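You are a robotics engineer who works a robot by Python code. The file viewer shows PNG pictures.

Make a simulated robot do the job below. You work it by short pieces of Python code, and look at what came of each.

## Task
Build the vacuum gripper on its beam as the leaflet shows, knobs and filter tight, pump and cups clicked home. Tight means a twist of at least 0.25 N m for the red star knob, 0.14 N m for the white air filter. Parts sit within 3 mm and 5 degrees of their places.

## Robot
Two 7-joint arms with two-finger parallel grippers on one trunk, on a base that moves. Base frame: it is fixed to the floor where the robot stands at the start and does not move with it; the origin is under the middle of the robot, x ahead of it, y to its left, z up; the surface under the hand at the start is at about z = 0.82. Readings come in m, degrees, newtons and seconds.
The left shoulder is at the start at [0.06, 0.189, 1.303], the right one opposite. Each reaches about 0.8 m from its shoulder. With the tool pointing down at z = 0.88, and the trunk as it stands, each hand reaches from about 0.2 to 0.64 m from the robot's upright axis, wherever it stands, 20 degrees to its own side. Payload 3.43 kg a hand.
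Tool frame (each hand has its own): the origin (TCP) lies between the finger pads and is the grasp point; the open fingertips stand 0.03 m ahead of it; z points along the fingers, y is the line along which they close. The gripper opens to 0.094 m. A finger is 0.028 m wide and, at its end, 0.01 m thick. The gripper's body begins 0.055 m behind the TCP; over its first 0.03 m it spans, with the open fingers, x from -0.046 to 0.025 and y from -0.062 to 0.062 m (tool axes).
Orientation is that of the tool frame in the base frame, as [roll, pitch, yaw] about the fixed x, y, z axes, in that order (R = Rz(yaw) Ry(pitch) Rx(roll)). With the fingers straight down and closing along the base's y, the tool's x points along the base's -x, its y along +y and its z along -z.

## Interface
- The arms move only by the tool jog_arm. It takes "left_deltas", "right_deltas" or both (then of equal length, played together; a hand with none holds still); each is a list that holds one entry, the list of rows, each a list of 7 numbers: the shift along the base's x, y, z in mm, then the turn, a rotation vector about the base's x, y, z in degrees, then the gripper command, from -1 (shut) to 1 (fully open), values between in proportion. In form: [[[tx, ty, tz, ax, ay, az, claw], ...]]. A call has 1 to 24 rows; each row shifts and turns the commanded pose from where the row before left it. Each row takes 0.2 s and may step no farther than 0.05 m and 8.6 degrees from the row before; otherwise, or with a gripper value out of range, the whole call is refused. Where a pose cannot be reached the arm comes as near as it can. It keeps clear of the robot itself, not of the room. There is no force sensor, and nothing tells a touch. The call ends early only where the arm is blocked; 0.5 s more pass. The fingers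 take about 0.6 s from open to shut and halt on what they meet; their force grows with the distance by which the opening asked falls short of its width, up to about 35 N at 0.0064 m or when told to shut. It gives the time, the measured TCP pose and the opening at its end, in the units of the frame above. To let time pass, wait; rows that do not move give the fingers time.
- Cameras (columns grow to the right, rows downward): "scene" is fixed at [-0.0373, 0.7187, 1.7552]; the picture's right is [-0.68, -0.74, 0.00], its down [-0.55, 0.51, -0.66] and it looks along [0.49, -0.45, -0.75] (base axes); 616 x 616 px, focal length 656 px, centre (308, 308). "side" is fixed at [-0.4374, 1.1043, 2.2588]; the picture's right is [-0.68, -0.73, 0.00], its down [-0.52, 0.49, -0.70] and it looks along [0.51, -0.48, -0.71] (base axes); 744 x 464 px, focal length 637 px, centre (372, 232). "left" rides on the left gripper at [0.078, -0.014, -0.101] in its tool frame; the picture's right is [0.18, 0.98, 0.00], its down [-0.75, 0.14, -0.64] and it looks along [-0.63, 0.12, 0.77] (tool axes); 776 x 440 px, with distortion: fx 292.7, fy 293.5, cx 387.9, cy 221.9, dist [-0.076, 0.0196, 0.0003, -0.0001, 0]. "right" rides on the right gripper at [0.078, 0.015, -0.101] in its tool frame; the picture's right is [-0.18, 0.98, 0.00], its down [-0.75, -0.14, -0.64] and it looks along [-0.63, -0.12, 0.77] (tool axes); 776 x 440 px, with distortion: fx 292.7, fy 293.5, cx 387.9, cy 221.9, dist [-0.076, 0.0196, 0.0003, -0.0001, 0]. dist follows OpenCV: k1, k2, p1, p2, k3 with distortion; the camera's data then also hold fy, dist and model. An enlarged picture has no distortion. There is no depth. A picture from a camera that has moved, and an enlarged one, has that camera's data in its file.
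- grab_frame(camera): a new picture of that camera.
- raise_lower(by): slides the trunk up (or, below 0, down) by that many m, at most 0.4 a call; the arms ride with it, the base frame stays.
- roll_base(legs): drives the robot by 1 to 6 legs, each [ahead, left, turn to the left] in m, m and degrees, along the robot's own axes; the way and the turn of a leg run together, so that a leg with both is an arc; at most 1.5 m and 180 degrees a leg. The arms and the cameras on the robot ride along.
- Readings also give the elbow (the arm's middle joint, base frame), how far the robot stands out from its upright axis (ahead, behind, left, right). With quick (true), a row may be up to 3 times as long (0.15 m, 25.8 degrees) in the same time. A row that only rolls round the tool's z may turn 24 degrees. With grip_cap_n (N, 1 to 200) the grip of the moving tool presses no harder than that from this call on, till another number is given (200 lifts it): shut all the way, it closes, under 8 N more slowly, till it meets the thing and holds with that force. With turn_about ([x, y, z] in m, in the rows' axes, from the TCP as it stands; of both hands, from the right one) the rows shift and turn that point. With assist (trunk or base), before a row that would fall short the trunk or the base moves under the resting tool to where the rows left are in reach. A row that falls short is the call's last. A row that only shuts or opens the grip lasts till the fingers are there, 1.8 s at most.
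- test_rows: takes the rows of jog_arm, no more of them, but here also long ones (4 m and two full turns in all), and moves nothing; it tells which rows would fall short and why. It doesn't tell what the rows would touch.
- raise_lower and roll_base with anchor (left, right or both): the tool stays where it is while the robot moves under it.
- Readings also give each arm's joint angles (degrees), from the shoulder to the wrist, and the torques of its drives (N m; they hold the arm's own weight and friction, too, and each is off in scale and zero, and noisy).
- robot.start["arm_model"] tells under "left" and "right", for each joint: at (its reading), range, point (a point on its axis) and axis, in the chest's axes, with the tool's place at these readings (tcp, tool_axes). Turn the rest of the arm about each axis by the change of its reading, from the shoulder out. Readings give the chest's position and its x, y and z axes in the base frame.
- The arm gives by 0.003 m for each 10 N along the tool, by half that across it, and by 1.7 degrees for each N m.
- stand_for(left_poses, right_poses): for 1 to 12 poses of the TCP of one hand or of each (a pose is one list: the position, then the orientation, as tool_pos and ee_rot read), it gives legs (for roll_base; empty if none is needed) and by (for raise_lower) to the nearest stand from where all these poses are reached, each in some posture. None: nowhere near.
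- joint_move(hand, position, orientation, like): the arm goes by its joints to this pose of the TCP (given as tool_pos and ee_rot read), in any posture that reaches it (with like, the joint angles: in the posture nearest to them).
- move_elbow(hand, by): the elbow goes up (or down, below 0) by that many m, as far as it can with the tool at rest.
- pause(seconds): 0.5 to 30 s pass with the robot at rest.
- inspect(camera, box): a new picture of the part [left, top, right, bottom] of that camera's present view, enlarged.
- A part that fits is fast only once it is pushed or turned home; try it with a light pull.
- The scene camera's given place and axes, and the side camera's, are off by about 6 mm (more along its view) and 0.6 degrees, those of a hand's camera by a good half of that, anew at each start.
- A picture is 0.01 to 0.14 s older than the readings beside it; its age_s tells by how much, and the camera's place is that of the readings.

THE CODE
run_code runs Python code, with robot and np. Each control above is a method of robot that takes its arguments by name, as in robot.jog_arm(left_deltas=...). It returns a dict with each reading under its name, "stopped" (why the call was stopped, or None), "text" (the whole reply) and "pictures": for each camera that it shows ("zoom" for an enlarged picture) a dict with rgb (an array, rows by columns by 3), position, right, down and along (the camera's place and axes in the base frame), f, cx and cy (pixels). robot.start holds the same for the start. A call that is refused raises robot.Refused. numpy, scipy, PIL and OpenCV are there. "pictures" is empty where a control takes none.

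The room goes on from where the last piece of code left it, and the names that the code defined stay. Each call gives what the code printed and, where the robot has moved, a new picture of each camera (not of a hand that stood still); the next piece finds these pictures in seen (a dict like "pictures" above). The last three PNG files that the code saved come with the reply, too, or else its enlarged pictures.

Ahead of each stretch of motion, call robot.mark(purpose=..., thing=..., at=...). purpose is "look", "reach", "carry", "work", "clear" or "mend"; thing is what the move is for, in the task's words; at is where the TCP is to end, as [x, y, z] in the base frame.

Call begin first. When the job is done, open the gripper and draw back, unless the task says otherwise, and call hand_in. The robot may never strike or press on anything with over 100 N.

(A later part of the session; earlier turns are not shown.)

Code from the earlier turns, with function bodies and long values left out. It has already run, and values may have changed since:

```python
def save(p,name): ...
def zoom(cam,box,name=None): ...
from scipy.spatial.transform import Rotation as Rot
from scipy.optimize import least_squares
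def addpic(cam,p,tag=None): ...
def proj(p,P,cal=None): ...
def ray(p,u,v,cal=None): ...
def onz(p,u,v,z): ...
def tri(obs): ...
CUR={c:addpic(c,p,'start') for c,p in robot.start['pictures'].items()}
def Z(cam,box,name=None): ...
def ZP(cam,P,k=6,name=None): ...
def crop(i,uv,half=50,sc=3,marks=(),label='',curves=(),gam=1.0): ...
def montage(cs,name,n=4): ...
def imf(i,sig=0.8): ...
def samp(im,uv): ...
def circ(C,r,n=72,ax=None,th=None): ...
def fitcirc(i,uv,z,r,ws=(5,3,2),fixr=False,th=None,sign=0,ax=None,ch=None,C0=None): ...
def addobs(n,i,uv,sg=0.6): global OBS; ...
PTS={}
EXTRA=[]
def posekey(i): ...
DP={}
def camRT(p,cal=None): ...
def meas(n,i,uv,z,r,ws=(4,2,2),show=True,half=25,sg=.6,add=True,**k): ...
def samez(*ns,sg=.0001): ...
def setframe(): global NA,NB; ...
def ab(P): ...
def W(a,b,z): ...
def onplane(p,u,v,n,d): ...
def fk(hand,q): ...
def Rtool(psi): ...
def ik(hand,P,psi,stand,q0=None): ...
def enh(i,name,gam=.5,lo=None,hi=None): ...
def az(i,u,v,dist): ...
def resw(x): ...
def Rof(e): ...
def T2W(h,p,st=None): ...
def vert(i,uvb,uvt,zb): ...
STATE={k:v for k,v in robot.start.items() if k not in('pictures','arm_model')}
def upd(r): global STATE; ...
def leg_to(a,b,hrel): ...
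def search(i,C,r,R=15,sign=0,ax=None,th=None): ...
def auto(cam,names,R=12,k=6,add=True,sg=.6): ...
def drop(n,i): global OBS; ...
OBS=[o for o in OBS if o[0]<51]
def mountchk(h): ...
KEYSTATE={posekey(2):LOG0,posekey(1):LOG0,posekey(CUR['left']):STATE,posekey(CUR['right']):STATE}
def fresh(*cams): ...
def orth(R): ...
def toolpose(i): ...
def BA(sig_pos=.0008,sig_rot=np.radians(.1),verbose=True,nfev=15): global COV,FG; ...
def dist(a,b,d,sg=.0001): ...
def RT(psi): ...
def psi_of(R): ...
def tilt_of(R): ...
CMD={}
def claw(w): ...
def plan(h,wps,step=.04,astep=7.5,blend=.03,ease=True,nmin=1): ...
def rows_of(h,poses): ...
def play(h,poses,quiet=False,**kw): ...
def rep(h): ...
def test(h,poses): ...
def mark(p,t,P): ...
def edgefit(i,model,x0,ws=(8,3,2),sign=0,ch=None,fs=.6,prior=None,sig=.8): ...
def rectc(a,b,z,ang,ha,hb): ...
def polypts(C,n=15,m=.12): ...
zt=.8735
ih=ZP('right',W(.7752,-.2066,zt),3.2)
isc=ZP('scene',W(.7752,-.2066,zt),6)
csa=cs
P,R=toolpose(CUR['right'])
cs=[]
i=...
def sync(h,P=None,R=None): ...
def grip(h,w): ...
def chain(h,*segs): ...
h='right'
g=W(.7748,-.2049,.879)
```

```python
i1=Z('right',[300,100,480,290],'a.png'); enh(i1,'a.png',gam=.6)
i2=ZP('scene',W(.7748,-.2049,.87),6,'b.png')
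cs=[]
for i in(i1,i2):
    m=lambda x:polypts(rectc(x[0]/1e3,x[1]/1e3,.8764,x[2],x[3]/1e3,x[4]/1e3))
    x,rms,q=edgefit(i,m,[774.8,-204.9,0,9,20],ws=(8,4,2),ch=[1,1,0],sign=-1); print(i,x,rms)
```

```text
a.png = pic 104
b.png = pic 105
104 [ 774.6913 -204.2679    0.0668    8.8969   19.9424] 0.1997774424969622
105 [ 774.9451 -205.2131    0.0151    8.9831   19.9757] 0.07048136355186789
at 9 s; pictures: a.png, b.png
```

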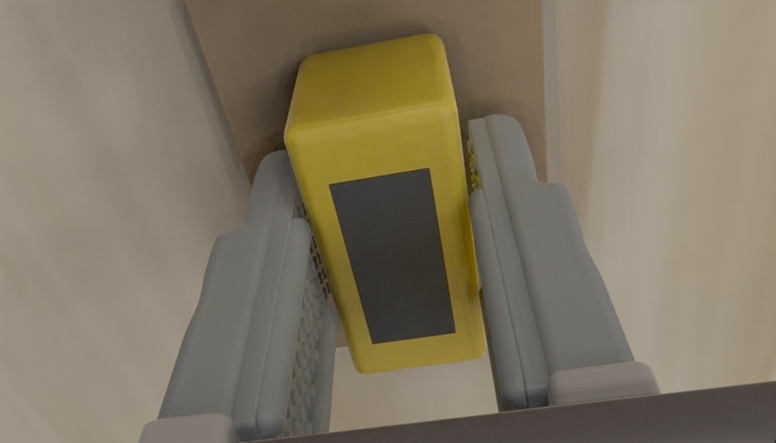

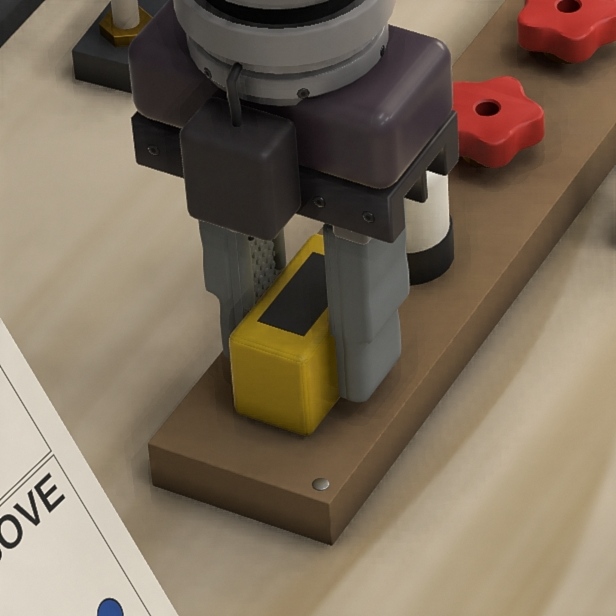

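```python
def ZT(h,p,k=6):
    P,R=toolpose(CUR[h]); return ZP(h,P+R@np.array(p),k)
P,R=toolpose(CUR['left']); cs=[]
for sy in(-1,1):
  for sx in (1,-1):
    i=ZT('left',[sx*.012,sy*.046,0.002])
    pts=[P+R@np.array([sx*.012,sy*y,z]) for y in(.047,.045) for z in(-.005,0,.005)]
    cs.append(crop(i,proj(i,P+R@np.array([sx*.012,sy*.046,.002])),half=100,sc=2,marks=proj(i,pts),gam=.6,label=f'{sx} {sy}'))
montage(cs,'a.png',4); cs=[]
P,R=toolpose(CUR['right'])
for p in ([.012,.016,.003],[-.012,.016,.003],[.012,.016,.022]):
    i=ZT('right',p); cs.append(crop(i,proj(i,P+R@np.array(p)),half=100,sc=2.5,gam=.55))
montage(cs,'b.png',4)
print('pump top in tool frame',R.T@(W(.7748,-.2049,.8764)-P))
```

```text
pump top in tool frame [ 0.0008 -0.      0.0004]
at 9 s; pictures: a.png, b.png
```

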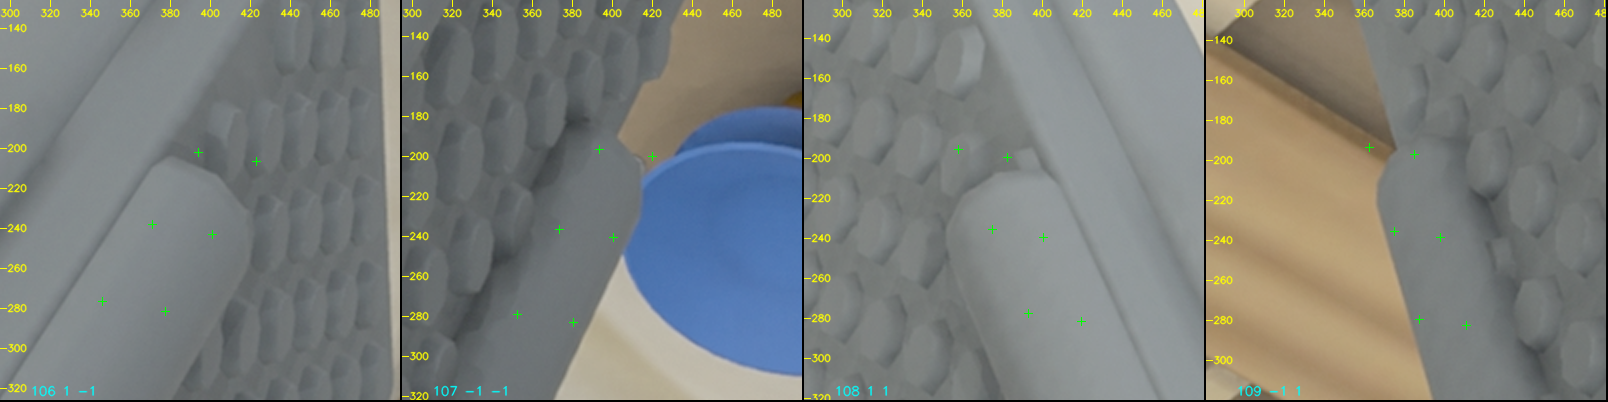

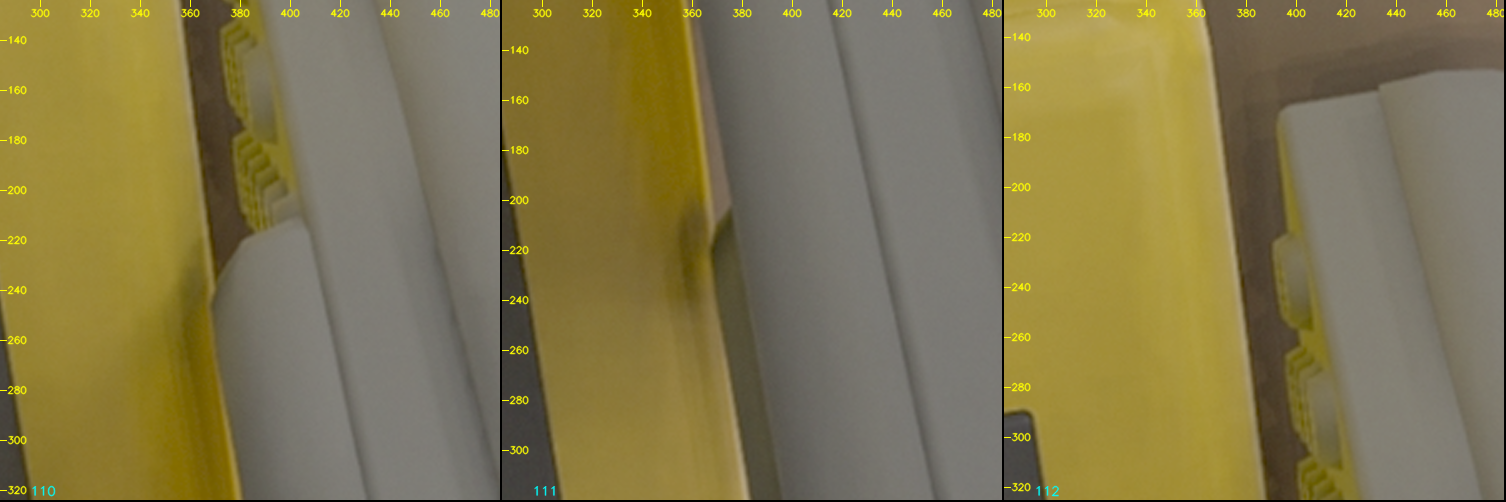

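```python
def locate(h,sig_pos=.0008,sig_rot=np.radians(.1),quiet=False):
    i0=CUR[h]; k=posekey(i0); obs=[o for o in OBS if posekey(o[0])==k and o[1] in PTS]
    st=KEYSTATE[k]; rp,rR=np.array(st[h+'_tool_pos']),Rof(st[h+'_ee_rot'])
    def res(x):
        DP[k]=x/1e3; r=[DP[k][:3]/sig_rot,DP[k][3:]/sig_pos]
        P,R=toolpose(i0); E=R@rR.T; r+=[(P-rp)/sig_pos,np.array([E[2,1],E[0,2],E[1,0]])/sig_rot]
        r+=[(proj(o[0],PTS[o[1]])-o[2:4])/o[4] for o in obs]
        return np.concatenate(r)
    o=least_squares(res,np.zeros(6),loss='soft_l1',f_scale=2.); r=res(o.x); P,R=toolpose(i0)
    sd_=np.sqrt(np.diag(np.linalg.inv(o.jac.T@o.jac)))
    if not quiet: print('locate',h,(ab(P)*1e3).round(2),round(psi_of(R),2),tilt_of(R),'sd',sd_[3:].round(2),'res',[(q[1],round(float(np.linalg.norm(proj(q[0],PTS[q[1]])-q[2:4])),1)) for q in obs])
    return P,R
def fitwin(i,c0,z,name=None,ws=(8,4,2)):
    m=lambda x:polypts(rectc(x[0]/1e3,x[1]/1e3,z,x[2],x[3]/1e3,x[4]/1e3))
    x,rms,q=edgefit(i,m,[c0[0]*1e3,c0[1]*1e3,0,9,20],ws=ws,ch=[1,1,0],sign=-1); print(i,x,round(rms,2))
    C=rectc(x[0]/1e3,x[1]/1e3,z,x[2],x[3]/1e3,x[4]/1e3)
    if name:
        for k in range(4): addobs(name+str(k),i,proj(i,C[k]),1.0)
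    return x,q
fitwin(104,(.7748,-.2049),.8764,'pw')
P,R=locate('right')
sync(h)
g=W(.7748,-.2049,.8835)
mark('mend','pump',g)
c=CMD[h]
play(h,[(c['P'],c['R'],.040),(g,RT(90),.040),(g,RT(90),0)])
fresh('right','scene')
```

```text
104 [ 774.6913 -204.2679    0.0668    8.8969   19.9424] 0.2
locate right [ 774.81 -204.88  876.97] 89.85 [ 0.09 -0.16] sd [0.19 0.29 0.39] res [('pw0', 0.3), ('pw1', 0.2), ('pw2', 0.2), ('pw3', 0.2)]
sync right actual-cmd [ 0.01  0.02 -2.03] [-0.11 -0.15 -0.15]
t=9.8 right cmd [ 774.8 -204.9  883.5] 90.0 read-cmd [ 1.2 -0.4  0.7] -0.1 [-0.3  0.2] w 0.0292 q [14.7, 83.2, 4.9, 57.1, 0.5, 35.0, -79.5] tau [1.45, -16.15, -9.71, -3.59, -0.05, 0.04, 0.39]
at 10 s; pictures: scene, right, side
```

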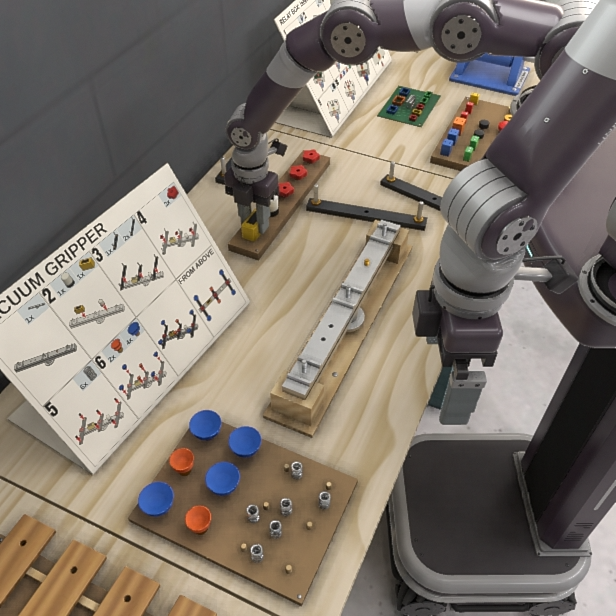

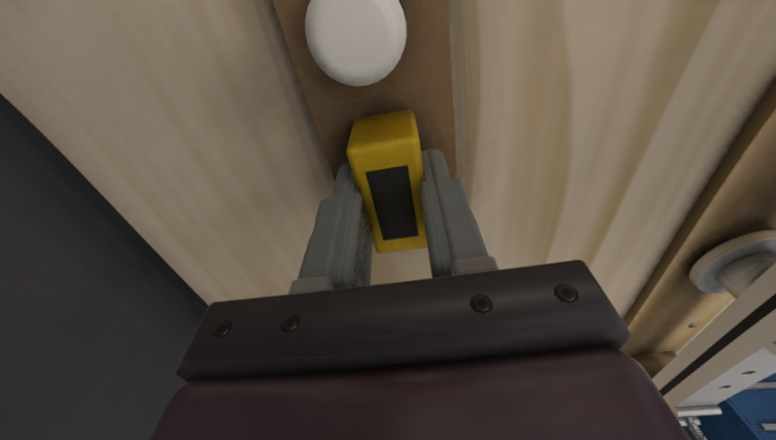

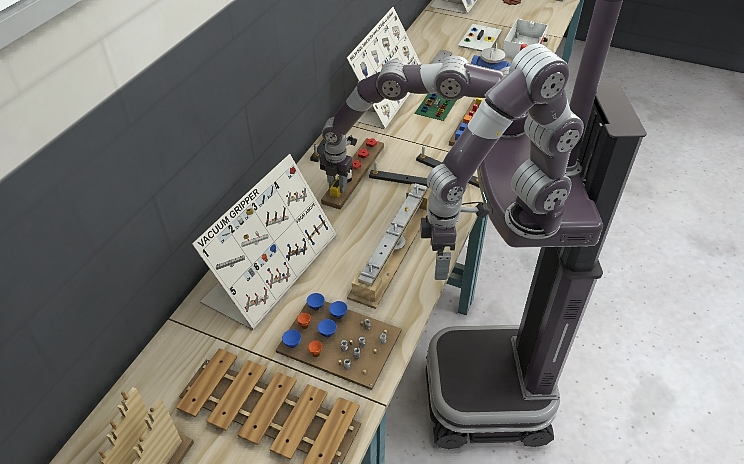

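```python
i=ZT('right',[0,0,.007],3); fitwin(i,(.7748,-.2049),.8764,'pw')
P,R=locate('right'); sync(h)
pump_in_tool=R.T@(W(.7748,-.2049,.8764)-P); print(pump_in_tool*1e3)
ifil=Z('right',[270,0,450,110],'a.png')
hc=(PTS['hole1']+PTS['hole2'])/2; print(ab(hc))
tgt=hc+[0,0,.0361+.007+.026]
ps=plan(h,[(W(.7748,-.2049,.935),90,None),(W(.74,-.175,.995),90,None),(W(.54,0,1.0),90,None),(tgt,90,None)],blend=.025)
test(h,ps)
mark('carry','pump',tgt)
play(h,ps); fresh('right','scene')
```

```text
115 [ 775.2898 -203.5512   -0.0574    9.0808   20.406 ] 0.11
locate right [ 774.8  -205.33  882.4 ] 89.97 [-0.32  0.19] sd [0.18 0.29 0.43] res [('pw0', 0.9), ('pw1', 1.0), ('pw2', 0.6), ('pw3', 0.7)]
sync right actual-cmd [-0.   -0.43 -1.1 ] [ 0.05  0.36 -0.03]
[-0.4125 -0.034   5.9996]
a.png = pic 116
[0.5151 0.0194 0.8949]
13 rows: every row is in reach
t=13.4 right cmd [515.1  19.4 964. ] 90.0 read-cmd [-1.2  1.5  2.2] -0.1 [ 0.1 -0.2] w 0.0292 q [-28.8, 51.1, 20.0, 92.5, -0.6, 16.5, -35.0] tau [1.15, -13.75, -8.11, -2.04, -0.14, 0.0, 0.44]
at 13 s; pictures: scene, right, side, a.png
```

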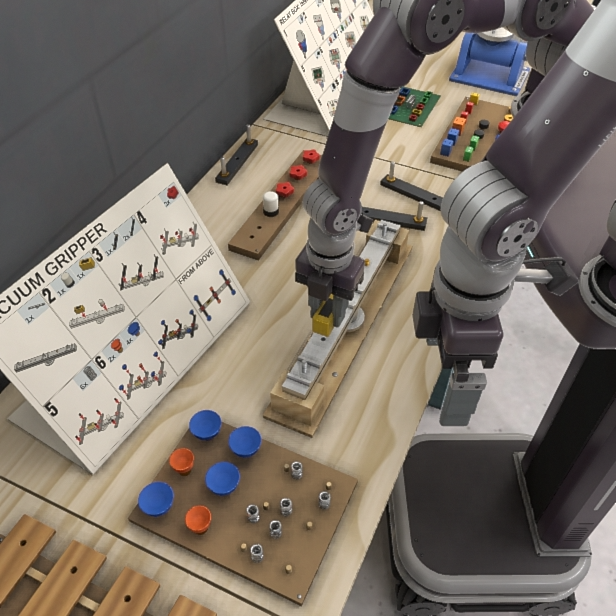

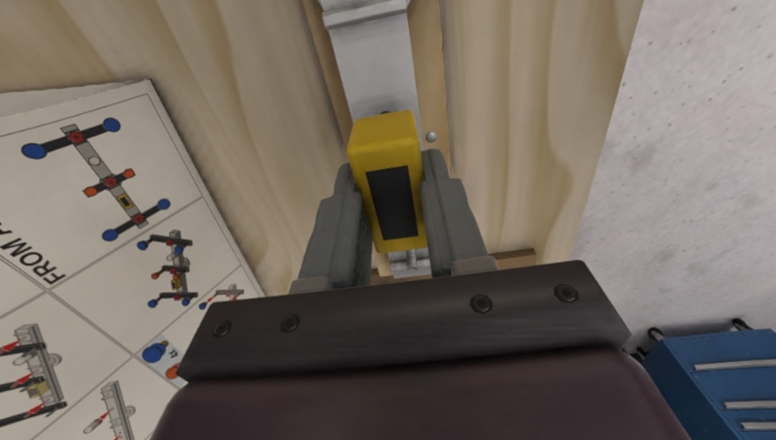

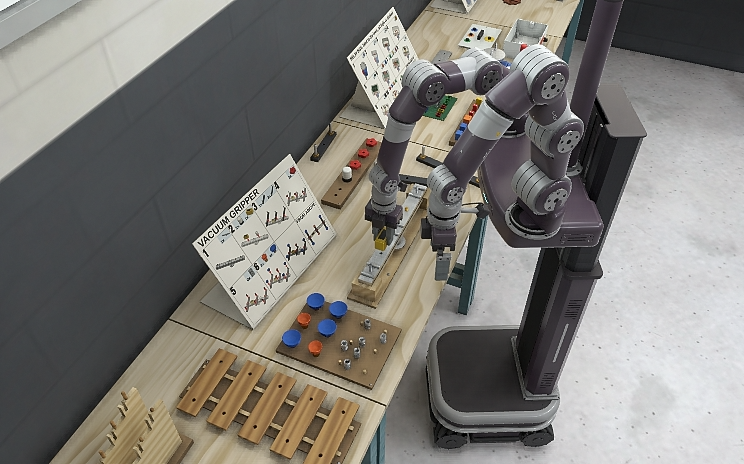

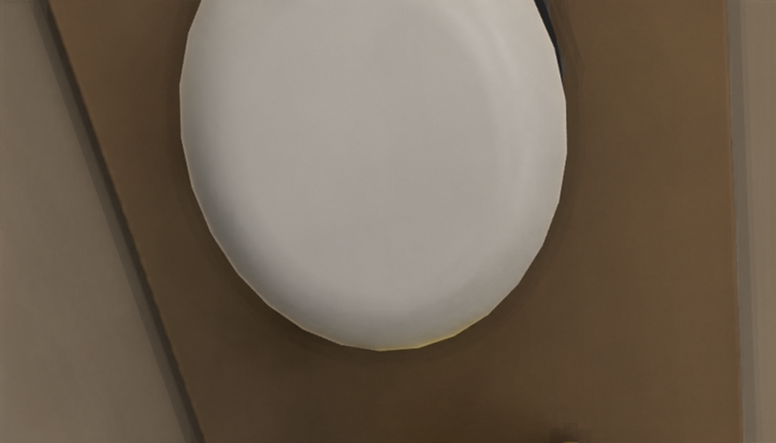

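```python
cs=[]
it=ZP('scene',W(.7748,-.2049,.8403),6)
for b in(-.2049+.016,-.2049-.016):
    f=fitcirc(it,search(it,W(.7748,b,.8403),.0044,8),.8403,.0044); print('tray hole',ab(f['C'])*1e3,f['r']); cs.append(crop(it,f['uv'],half=25,sc=2.8,curves=[f['curve']]))
auto('right',['dome'],R=15)
montage(cs,'c.png',6)
i1=Z('right',[310,0,470,290],'a.png'); enh(i1,'a.png',gam=.7)
i2=ZP('scene',hc+[0,0,.035],6,'b.png')
```

```text
tray hole [ 774.6922 -188.8517  840.3   ] 0.00502072693837699
tray hole [ 774.6566 -220.7925  840.3   ] 0.005042416933400126
dome right 120 d px [4.  2.9] rms 0.37 d mm [-0.54  0.55]
a.png = pic 121
b.png = pic 122
at 13 s; pictures: c.png, a.png, b.png
```

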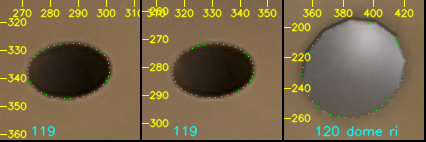

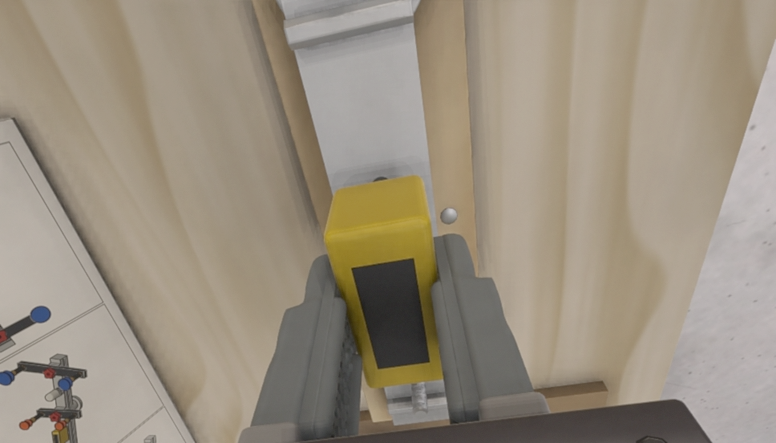

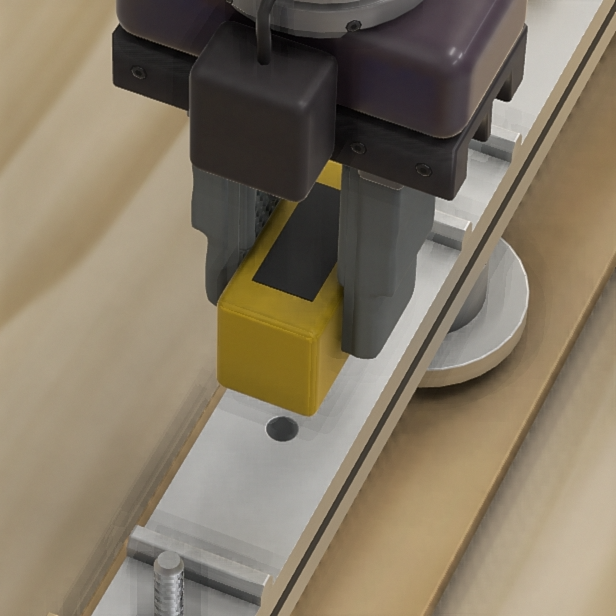

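```python
TOBS=[] # (pic, handkey, p_tool, u, v, sg): fixed-camera sightings of points that ride on the tool
def locate(h,sig_pos=.0008,sig_rot=np.radians(.1),quiet=False,extra=None):
    i0=CUR[h]; k=posekey(i0); obs=[o for o in OBS if posekey(o[0])==k and o[1] in PTS]; tob=[o for o in TOBS if o[1]==k]
    st=KEYSTATE[k]; rp,rR=np.array(st[h+'_tool_pos']),Rof(st[h+'_ee_rot'])
    def res(x):
        DP[k]=x/1e3; r=[DP[k][:3]/sig_rot,DP[k][3:]/sig_pos]
        P,R=toolpose(i0); E=R@rR.T; r+=[(P-rp)/sig_pos,np.array([E[2,1],E[0,2],E[1,0]])/sig_rot]
        r+=[(proj(o[0],PTS[o[1]])-o[2:4])/o[4] for o in obs]
        r+=[(proj(o[0],P+R@o[2])-o[3:5])/o[5] for o in tob]
        if extra: r.append(extra(P,R))
        return np.concatenate(r)
    o=least_squares(res,np.zeros(6),loss='soft_l1',f_scale=2.); r=res(o.x); P,R=toolpose(i0)
    sd_=np.sqrt(np.diag(np.linalg.inv(o.jac.T@o.jac)))
    if not quiet: print('locate',h,(ab(P)*1e3).round(2),round(psi_of(R),2),tilt_of(R),'sd',sd_[3:].round(2),'res',[(q[1],round(float(np.linalg.norm(proj(q[0],PTS[q[1]])-q[2:4])),1)) for q in obs],[round(float(np.linalg.norm(proj(q[0],P+R@q[2])-q[3:5])),1) for q in tob])
    return P,R
P0,R0_=toolpose(115); Wt=np.array([R0_.T@(PTS['pw%d'%k]-P0) for k in range(4)]); print(Wt*1e3)
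P,R=toolpose(CUR['right'])
i=ZT('right',[0,0,.007],3)
def mt(x):
    Rz=Rot.from_euler('z',x[2],degrees=True).as_matrix(); C=(Wt-Wt.mean(0))@Rz.T+Wt.mean(0)+np.array([x[0],x[1],x[3]])/1e3
    return polypts(P+C@R.T)
print('shift in hand',edgefit(i,mt,[0,0,0,0],ws=(6,2),ch=[1,1,0],sign=-1)[:2])
P_,R_=P,R; P,R=P0,R0_; print('ref',edgefit(115,mt,[0,0,0,0],ws=(6,2),ch=[1,1,0],sign=-1)[:2]); P,R=P_,R_
Cw=P+Wt@R.T; zw=Cw[:,2].mean(); c0=ab(Cw.mean(0))
def ms(x):
    Pp,T=polypts(rectc(x[0]/1e3,x[1]/1e3,zw,x[2],.009,.02),n=20); keep=np.r_[0:20,20:29,60:80]; return Pp[keep],T[keep]
x,rms,q=edgefit(122,ms,[c0[0]*1e3,c0[1]*1e3,0],ws=(8,3,2),ch=[1,1,0],sign=-1); print(x,rms,zw)
C=rectc(x[0]/1e3,x[1]/1e3,zw,x[2],.009,.02); kk=posekey(CUR['right'])
for k in (0,1,3): TOBS.append((122,kk,Wt[k],*proj(122,C[k]),.6))
cs=[crop(122,proj(122,C.mean(0)),half=75,sc=3,curves=[q])]
ih2=ZP('right',PTS['hole2'],6)
f=fitcirc(ih2,search(ih2,PTS['hole2'],.0044,12,th=np.radians(np.linspace(-110,-25,20))),PTS['hole2'][2],.0044,fixr=True,th=np.radians(np.linspace(-110,-25,20)),ws=(3,2)); print(ab(f['C'])*1e3)
addobs('hole2',ih2,f['uv'],2.)
cs.append(crop(ih2,f['uv'],half=75,sc=3,curves=[f['curve']]))
P,R=locate('right'); print('pump',ab(P+R@Wt.mean(0))*1e3,'holes',ab(hc)*1e3)
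ib=Z('right',[310,0,440,110])
cs.append(crop(ib,(388,221),half=225,sc=1,curves=[proj(ib,[W(.5151+s_*.02,b,.8949) for s_ in(-1,1) for b in np.arange(-.046,0,.001)])]))
montage(cs,'a.png',3)
```

```text
[[-20.351   -8.9119   6.0432]
 [-20.3324   8.9197   6.1431]
 [ 19.577    8.8907   6.0143]
 [ 19.5591  -8.9394   5.9142]]
shift in hand (array([ 0.4529,  0.0651,  0.0692, -0.7062]), 0.19005176608489222)
ref (array([ 0.4889,  0.0584,  0.1093, -0.7329]), 0.18551104694981127)
[514.2267  20.8965  -0.1992] 0.02857231708132198 0.9595373306609255
[514.6267   4.2051 894.877 ]
locate right [514.18  20.59 965.68] 89.92 [ 0.05 -0.24] sd [0.21 0.19 0.22] res [('dome', 0.2), ('hole2', 1.8)] [0.6, 0.2, 0.4]
pump [514.1909  20.9513 959.6472] holes [515.1493  19.4073 894.8821]
at 13 s; pictures: a.png
```

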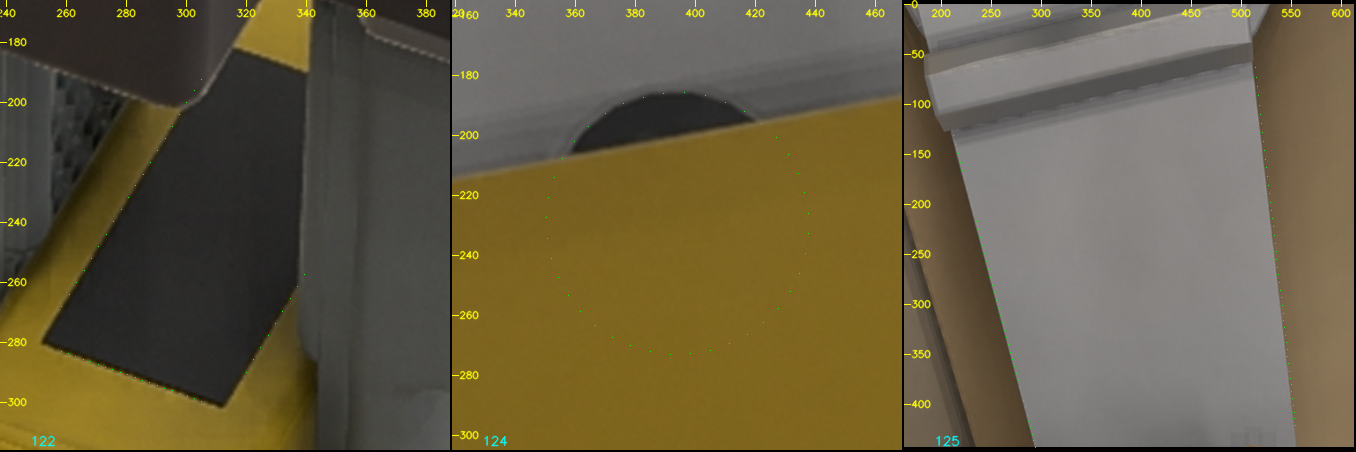

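```python
def jac(h,q):
    p,R,pts=fk(h,q); J=np.zeros((6,7))
    for k in range(7):
        q2=np.array(q,float); q2[k]+=1e-3; p2,R2,_=fk(h,q2)
        J[:3,k]=(p2-p)/np.radians(1e-3); J[3:,k]=Rot.from_matrix(R2@R.T).as_rotvec()/np.radians(1e-3)
    return J
def force(h,ref,st=None):
    st=st or STATE; J=jac(h,st[h+'_joint angles']); dt=np.array(st[h+'_joint torques'])-np.array(ref[h+'_joint torques'])
    wt=1/np.array([.4,.5,.35,.25,.08,.08,.08]); A=np.vstack([(J.T*wt[:,None]),np.diag([.02,.02,.005,2,2,.2])])
    F=np.linalg.lstsq(A,np.r_[-dt*wt,np.zeros(6)],rcond=None)[0]
    C=np.array(st['chest axes']).T; f=C@F[:3]; m=C@F[3:]
    print('  force on tool (a,b,z)',ab(f).round(1),'Mz',round(m[2],2),'dtau',dt.round(2)); return f
sync(h); REF=STATE
off=R@Wt.mean(0); seat=hc+[0,0,.0361]-RT(90)@Wt.mean(0); print(ab(seat))
mark('carry','pump',seat)
play(h,plan(h,[(seat+[0,0,.018],90,None),(seat+[0,0,.007],90,None)],step=.007,blend=.003,ease=False)); force(h,REF)
fresh('right','scene')
def pumpcheck():
    global cs
    P,R=toolpose(CUR['right']); cs=[]
    auto('right',['dome'],R=15)
    P,R=locate('right',quiet=True)
    i=ZT('right',[0,0,.007],3)
    def mt(x):
        Rz=Rot.from_euler('z',x[2],degrees=True).as_matrix(); C=(Wt-Wt.mean(0))@Rz.T+Wt.mean(0)+np.array([x[0],x[1],x[3]])/1e3
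        return polypts(P+C@R.T)
    sh=edgefit(i,mt,[0,0,0,0],ws=(12,4,2),ch=[1,1,0],sign=-1)[0]-np.array([.47,.06,.09,-.72]); print('shift in hand',sh.round(2))
    Wn=Wt+np.array([sh[0],sh[1],sh[3]])/1e3
    Cw=P+Wn@R.T; zw=Cw[:,2].mean(); c0=ab(Cw.mean(0)); isc=ZP('scene',Cw.mean(0)-[0,0,.01],6,'b.png')
    def ms(x):
        Pp,T=polypts(rectc(x[0]/1e3,x[1]/1e3,zw,x[2],.009,.02),n=20); keep=np.r_[0:20,20:29,62:80]; return Pp[keep],T[keep]
    x,rms,q=edgefit(isc,ms,[c0[0]*1e3,c0[1]*1e3,0],ws=(8,3,2),ch=[1,1,0],sign=-1); print(x,rms)
    C=rectc(x[0]/1e3,x[1]/1e3,zw,x[2],.009,.02); kk=posekey(CUR['right'])
    for k in (0,1,3): TOBS.append((isc,kk,Wn[k],*proj(isc,C[k]),.6))
    P,R=locate('right'); print('pump - seat',(ab(P+R@Wn.mean(0))-ab(hc+[0,0,.0361]))*1e3)
    return P,R
P,R=pumpcheck()
```

```text
sync right actual-cmd [-0.97  1.18  1.7 ] [-0.21 -0.14 -0.08]
[0.5151 0.019  0.937 ]
t=14.8 right cmd [515.1  19.  944. ] 90.0 read-cmd [ 0.6 -0.5  1. ] -0.2 [-0.1  0.1] w 0.0292 q [-28.2, 54.3, 20.7, 90.3, 0.8, 14.6, -37.0] tau [1.95, -13.69, -7.57, -1.48, -0.19, 0.09, 0.4]
  force on tool (a,b,z) [-0.5  2.6 -0.4] Mz -0.02 dtau [ 0.8   0.06  0.54  0.56 -0.05  0.09 -0.04]
dome right 128 d px [11.3  0.5] rms 0.23 d mm [-1.48  0.35]
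shift in hand [ 0.    0.01 -0.02 -0.02]
b.png = pic 130
[515.6432  18.9719  -0.1999] 0.09254020000079474
locate right [515.59  18.73 944.54] 89.96 [-0.14  0.02] sd [0.22 0.2  0.22] res [('dome', 0.2)] [0.6, 0.1, 0.0]
pump - seat [ 0.4259 -0.295   7.5534]
at 15 s; pictures: scene, right, side, b.png
```

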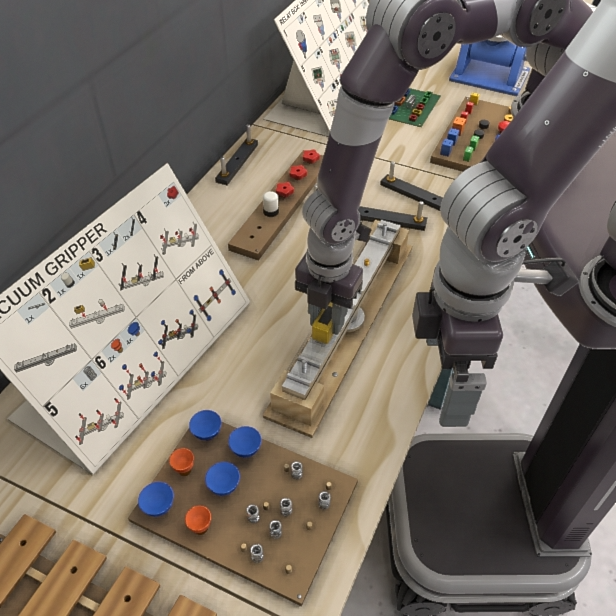

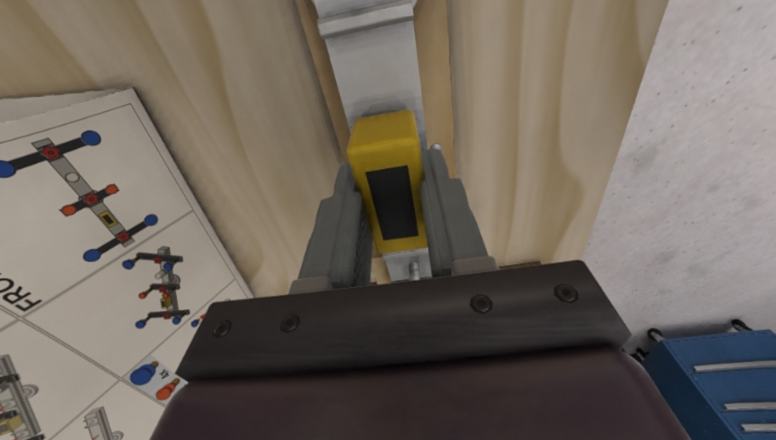

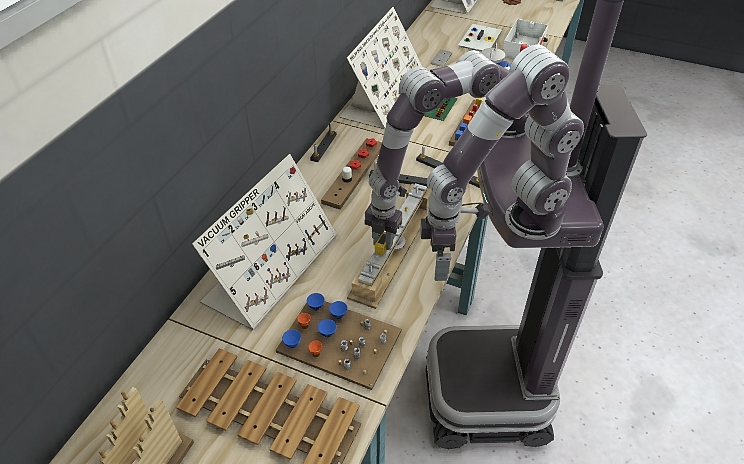

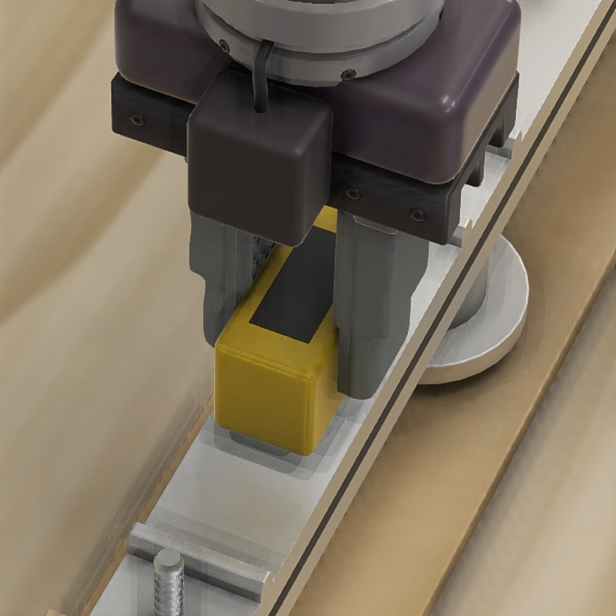

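```python
sync(h); REF=STATE
mark('work','pump',seat)
play(h,plan(h,[(seat+[0,0,.004],90,None),(seat-[0,0,.0045],90,None)],step=.003,blend=.001,ease=False)); force(h,REF)
fresh('right','scene')
def pumpcheck():
    P,R=locate('right',quiet=True)
    i=ZT('right',[0,0,.007],3)
    def mt(x):
        Rz=Rot.from_euler('z',x[2],degrees=True).as_matrix(); C=(Wt-Wt.mean(0))@Rz.T+Wt.mean(0)+np.array([x[0],x[1],x[3]])/1e3
        return polypts(P+C@R.T)
    sh=edgefit(i,mt,[0,0,0,0],ws=(12,4,2),ch=[1,1,0],sign=-1)[0]-np.array([.47,.06,.09,-.72]); print('shift in hand',sh.round(2))
    c0=ab(hc); isc=ZP('scene',hc+[0,0,.025],6,'b.png')
    def ms(x):
        Pp,T=polypts(rectc(x[0]/1e3,c0[1],x[1]/1e3,x[2],.009,.02),n=20); keep=np.r_[0:20,20:29,62:80]; return Pp[keep],T[keep]
    x,rms,q=edgefit(isc,ms,[c0[0]*1e3,932,0],ws=(10,3,2),ch=[1,1,0],sign=-1); print('a,z above seat,ang',x-[c0[0]*1e3,c0[2]*1e3+36.1,0],rms)
pumpcheck()
```

```text
sync right actual-cmd [ 0.45 -0.29  0.53] [-0.04  0.14 -0.04]
t=16.1 right cmd [515.1  19.  932.5] 90.0 read-cmd [-0.7 -0.8  5.1] 0.1 [0.1 0. ] w 0.0292 q [-28.4, 55.8, 20.6, 89.0, -0.2, 14.5, -35.9] tau [1.41, -10.18, -5.97, -1.4, -0.22, -0.66, 0.44]
  force on tool (a,b,z) [-0.2 -2.2 11.3] Mz 0.01 dtau [-0.54  3.51  1.6   0.08 -0.03 -0.75  0.04]
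shift in hand [-0.01  0.01 -0.04  0.02]
b.png = pic 134
a,z above seat,ang [ 0.2882  0.3628 -0.1078] 0.15546860589240202
at 16 s; pictures: scene, right, side, b.png
```

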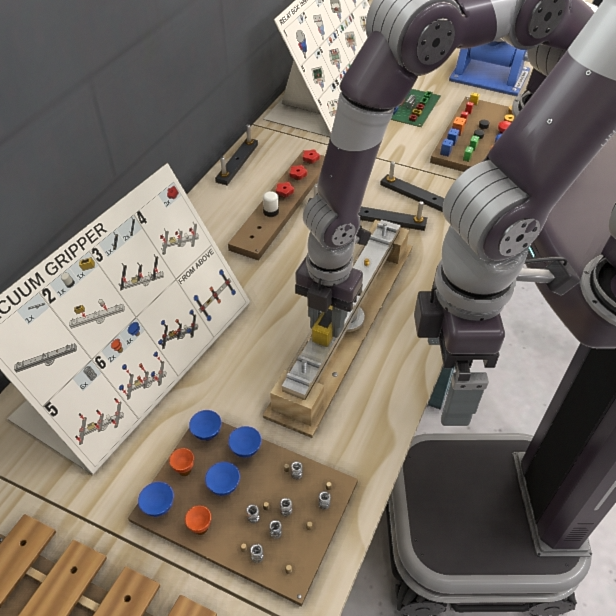

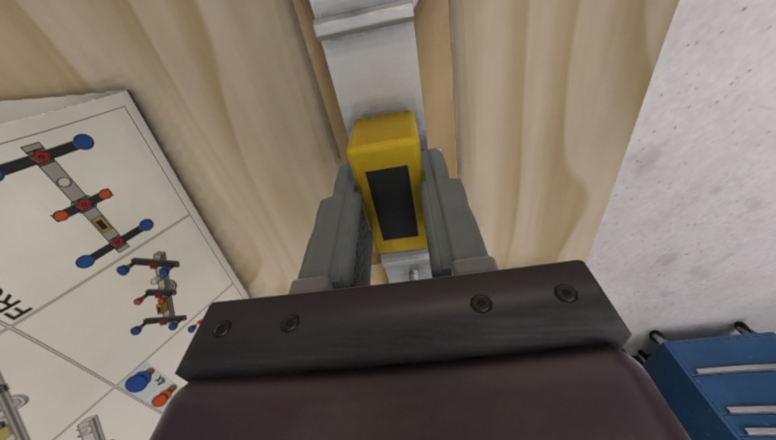

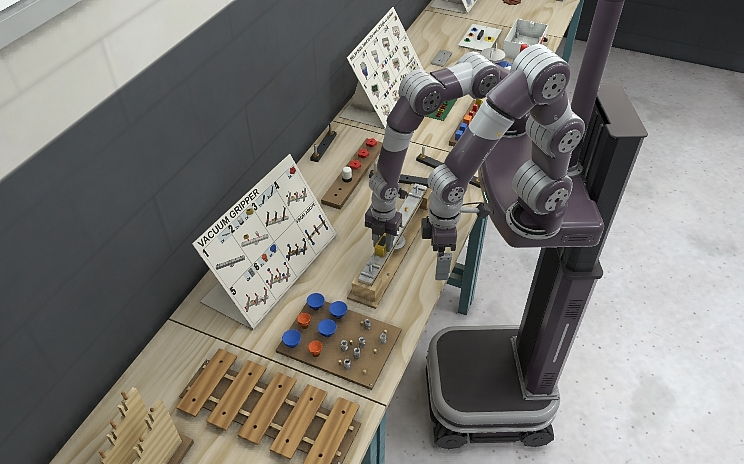

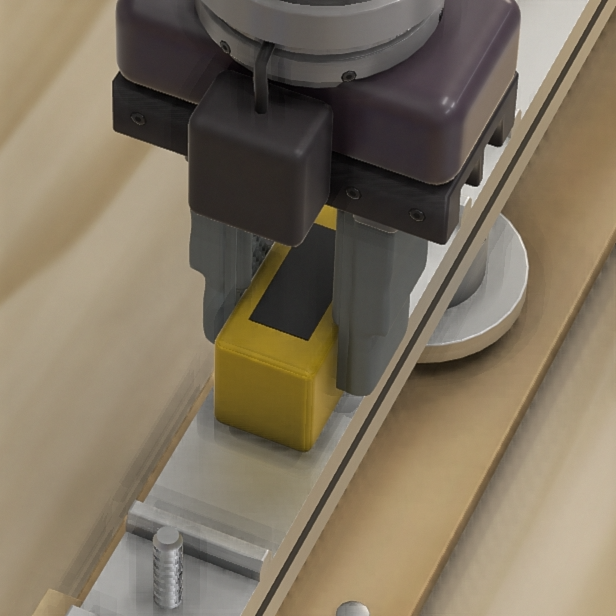

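```python
play(h,plan(h,[(seat-[0,0,.008],90,None)],step=.002,ease=False)); force(h,REF)
fresh('right','scene'); pumpcheck()
play(h,plan(h,[(seat+[0,0,.0025],90,None)],step=.004,ease=False)); force(h,REF)
fresh('right','scene'); pumpcheck()
cs=[]; auto('scene',['studL'],R=6,add=False)
```

```text
t=16.7 right cmd [515.1  19.  929. ] 90.0 read-cmd [-0.7 -0.8  8.6] 0.1 [ 0.1 -0.1] w 0.0292 q [-28.3, 56.0, 20.6, 88.7, -0.2, 14.7, -36.0] tau [0.79, -5.18, -3.6, -1.76, 0.0, -1.08, 0.43]
  force on tool (a,b,z) [-1.9 -7.6 26.8] Mz 0.03 dtau [-1.16  8.51  3.97 -0.28  0.19 -1.17  0.03]
shift in hand [-0.01  0.01 -0.02  0.02]
b.png = pic 138
a,z above seat,ang [ 0.2791  0.3588 -0.0714] 0.0956061665530406
t=17.7 right cmd [515.1  19.  939.5] 90.0 read-cmd [-0.7 -0.8 -1.9] 0.1 [0.1 0. ] w 0.0292 q [-28.3, 55.4, 20.9, 89.4, 0.0, 14.2, -36.1] tau [2.5, -14.47, -8.66, -2.05, -0.41, -0.19, 0.37]
  force on tool (a,b,z) [-2.   0.2 -1.4] Mz -0.06 dtau [ 0.55 -0.78 -1.09 -0.57 -0.22 -0.28 -0.03]
shift in hand [-0.02  0.01  0.01  0.02]
b.png = pic 142
a,z above seat,ang [ 0.3187  0.3804 -0.0769] 0.08915219049975892
studL scene 143 d px [-0.9 -1. ] rms 0.21 d mm [ 0.36 -0.19]
at 18 s; pictures: scene, side, b.png
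```

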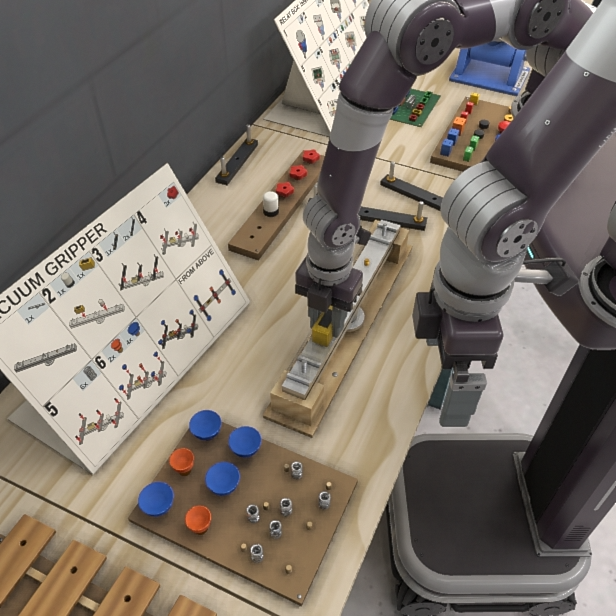

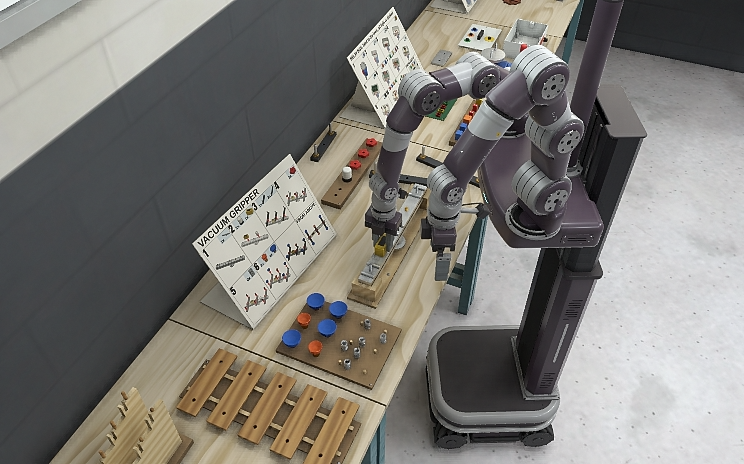

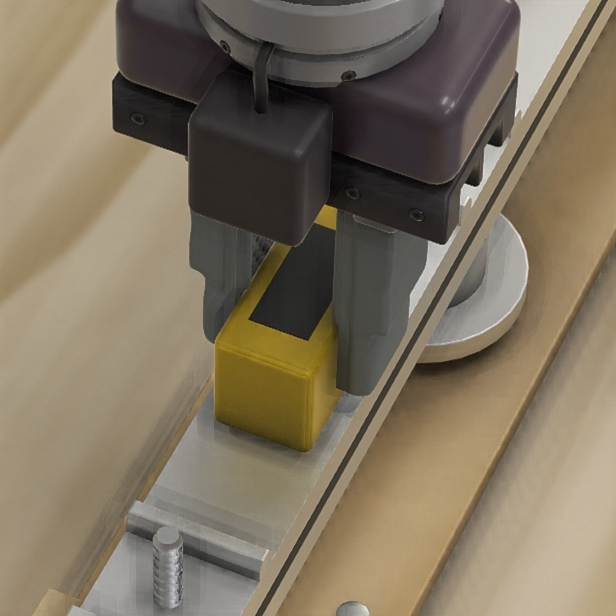

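```python
play(h,plan(h,[(seat+[0,0,.0045],90,None)],step=.004,ease=False)); force(h,REF)
fresh('right','scene'); pumpcheck()
cs=[]; auto('scene',['studL','studR'],R=6,add=False)
```

```text
t=18.2 right cmd [515.1  19.  941.5] 90.0 read-cmd [-0.5 -1.2 -3.7] 0.1 [-0. -0.] w 0.0292 q [-28.3, 58.0, 15.6, 93.2, 0.1, 13.1, -36.3] tau [2.65, -16.19, -9.3, -2.19, -0.22, -0.03, 0.34]
  force on tool (a,b,z) [-1.5  0.8 -6. ] Mz -0.03 dtau [ 0.7  -2.5  -1.73 -0.71 -0.03 -0.12 -0.06]
shift in hand [-0.03  0.01 -0.07  0.04]
b.png = pic 147
a,z above seat,ang [ 0.2808  1.1531 -0.0142] 0.08709138562867984
studL scene 148 d px [-0.6 -2.8] rms 0.15 d mm [ 0.55 -0.77]
studR scene 149 d px [-0.5 -1.5] rms 0.12 d mm [ 0.4  -0.62]
at 18 s; pictures: scene, side, b.png
```

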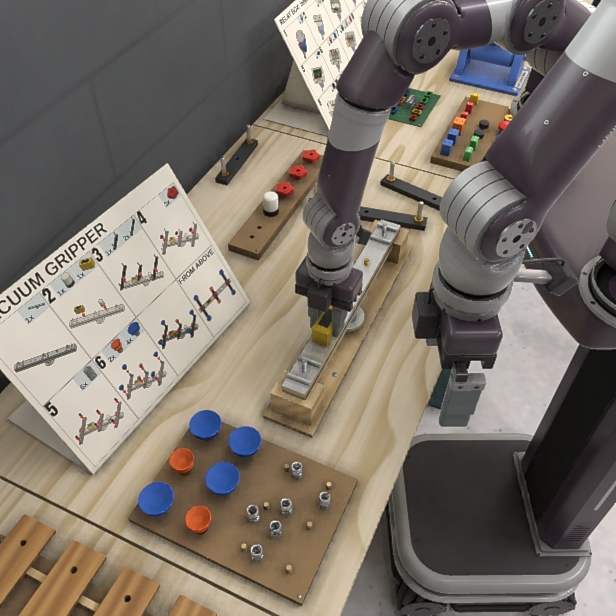

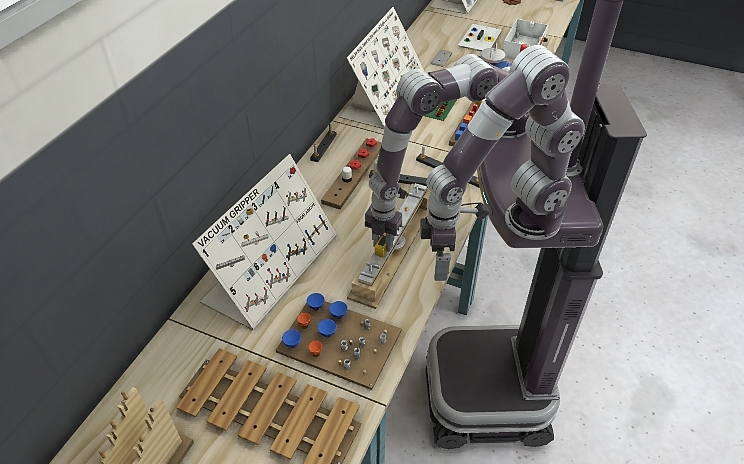

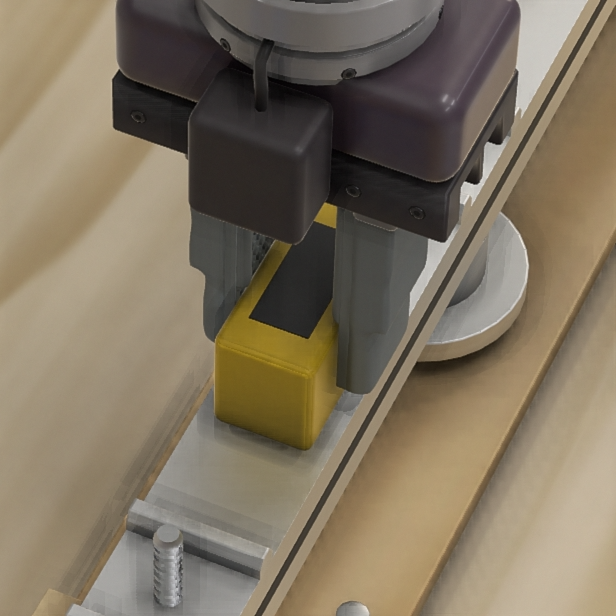

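```python
cs=[]
i=ZP('scene',W(.7748,-.272,.86),6)
f0=fitcirc(i,proj(i,W(.7748,-.272,.8403)),.8403,.0165,ws=(6,3,2),th=np.radians(np.linspace(70,200,40))); print('collar',ab(f0['C'])*1e3,f0['r'])
c0=ab(f0['C'])
def m(x):
    th=np.radians(np.linspace(75,195,30)); Pp=circ(W(c0[0],c0[1],x[0]/1e3),x[1]/1e3,th=th); return Pp,np.stack([-np.sin(th),np.cos(th),0*th],1)
x,rms,q=edgefit(i,m,[852,15],ws=(8,3,2)); print('collar top z, white r',x,rms)
cs.append(crop(i,proj(i,W(.7748,-.272,.86)),half=100,sc=3,curves=[f0['curve'],q,proj(i,circ(W(c0[0],c0[1],.8843),.008)),proj(i,circ(W(c0[0],c0[1],.8773),.015))]))
montage(cs,'a.png')
FIL=W(c0[0],c0[1],.8403)
mark('clear','pump',seat+[0,0,.05])
tgt=FIL+[0,0,.098]
ps=chain(h,lambda:plan(h,[(seat+[0,0,.0005],90,None)],step=.004),lambda:grip(h,.046))
play(h,ps)
ps=plan(h,[(seat+[0,0,.055],90,.05),(W(.56,-.03,1.005),95,.054),(W(.76,-.255,.985),128,.056),(tgt,130,.056)],blend=.025); test(h,ps)
mark('reach','white air filter',tgt)
play(h,ps); fresh('right','scene')
```

```text
collar [ 774.8506 -274.7979  840.3   ] 0.016436826036464076
collar top z, white r [854.327  15.54 ] 0.06736220848876835
t=19.2 right cmd [515.1  19.  937.5] 90.0 read-cmd [ 1.2 -0.4 -2.2] 0.1 [ 0.  -0.1] w 0.0462 q [-28.2, 58.4, 15.5, 92.6, -0.4, 13.4, -35.9] tau [1.22, -13.84, -7.57, -1.49, -0.12, -0.05, 0.42]
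14 rows: every row is in reach
t=23.0 right cmd [ 774.9 -274.8  938.3] 130.0 read-cmd [ 2.1  0.3 -3.7] -0.1 [0.09 0.21] w 0.0561 q [22.6, 72.3, 7.1, 66.8, 0.3, 33.6, -127.2] tau [1.24, -16.0, -9.06, -2.84, -0.06, -0.1, 0.39]
at 23 s; pictures: scene, right, side, a.png
```

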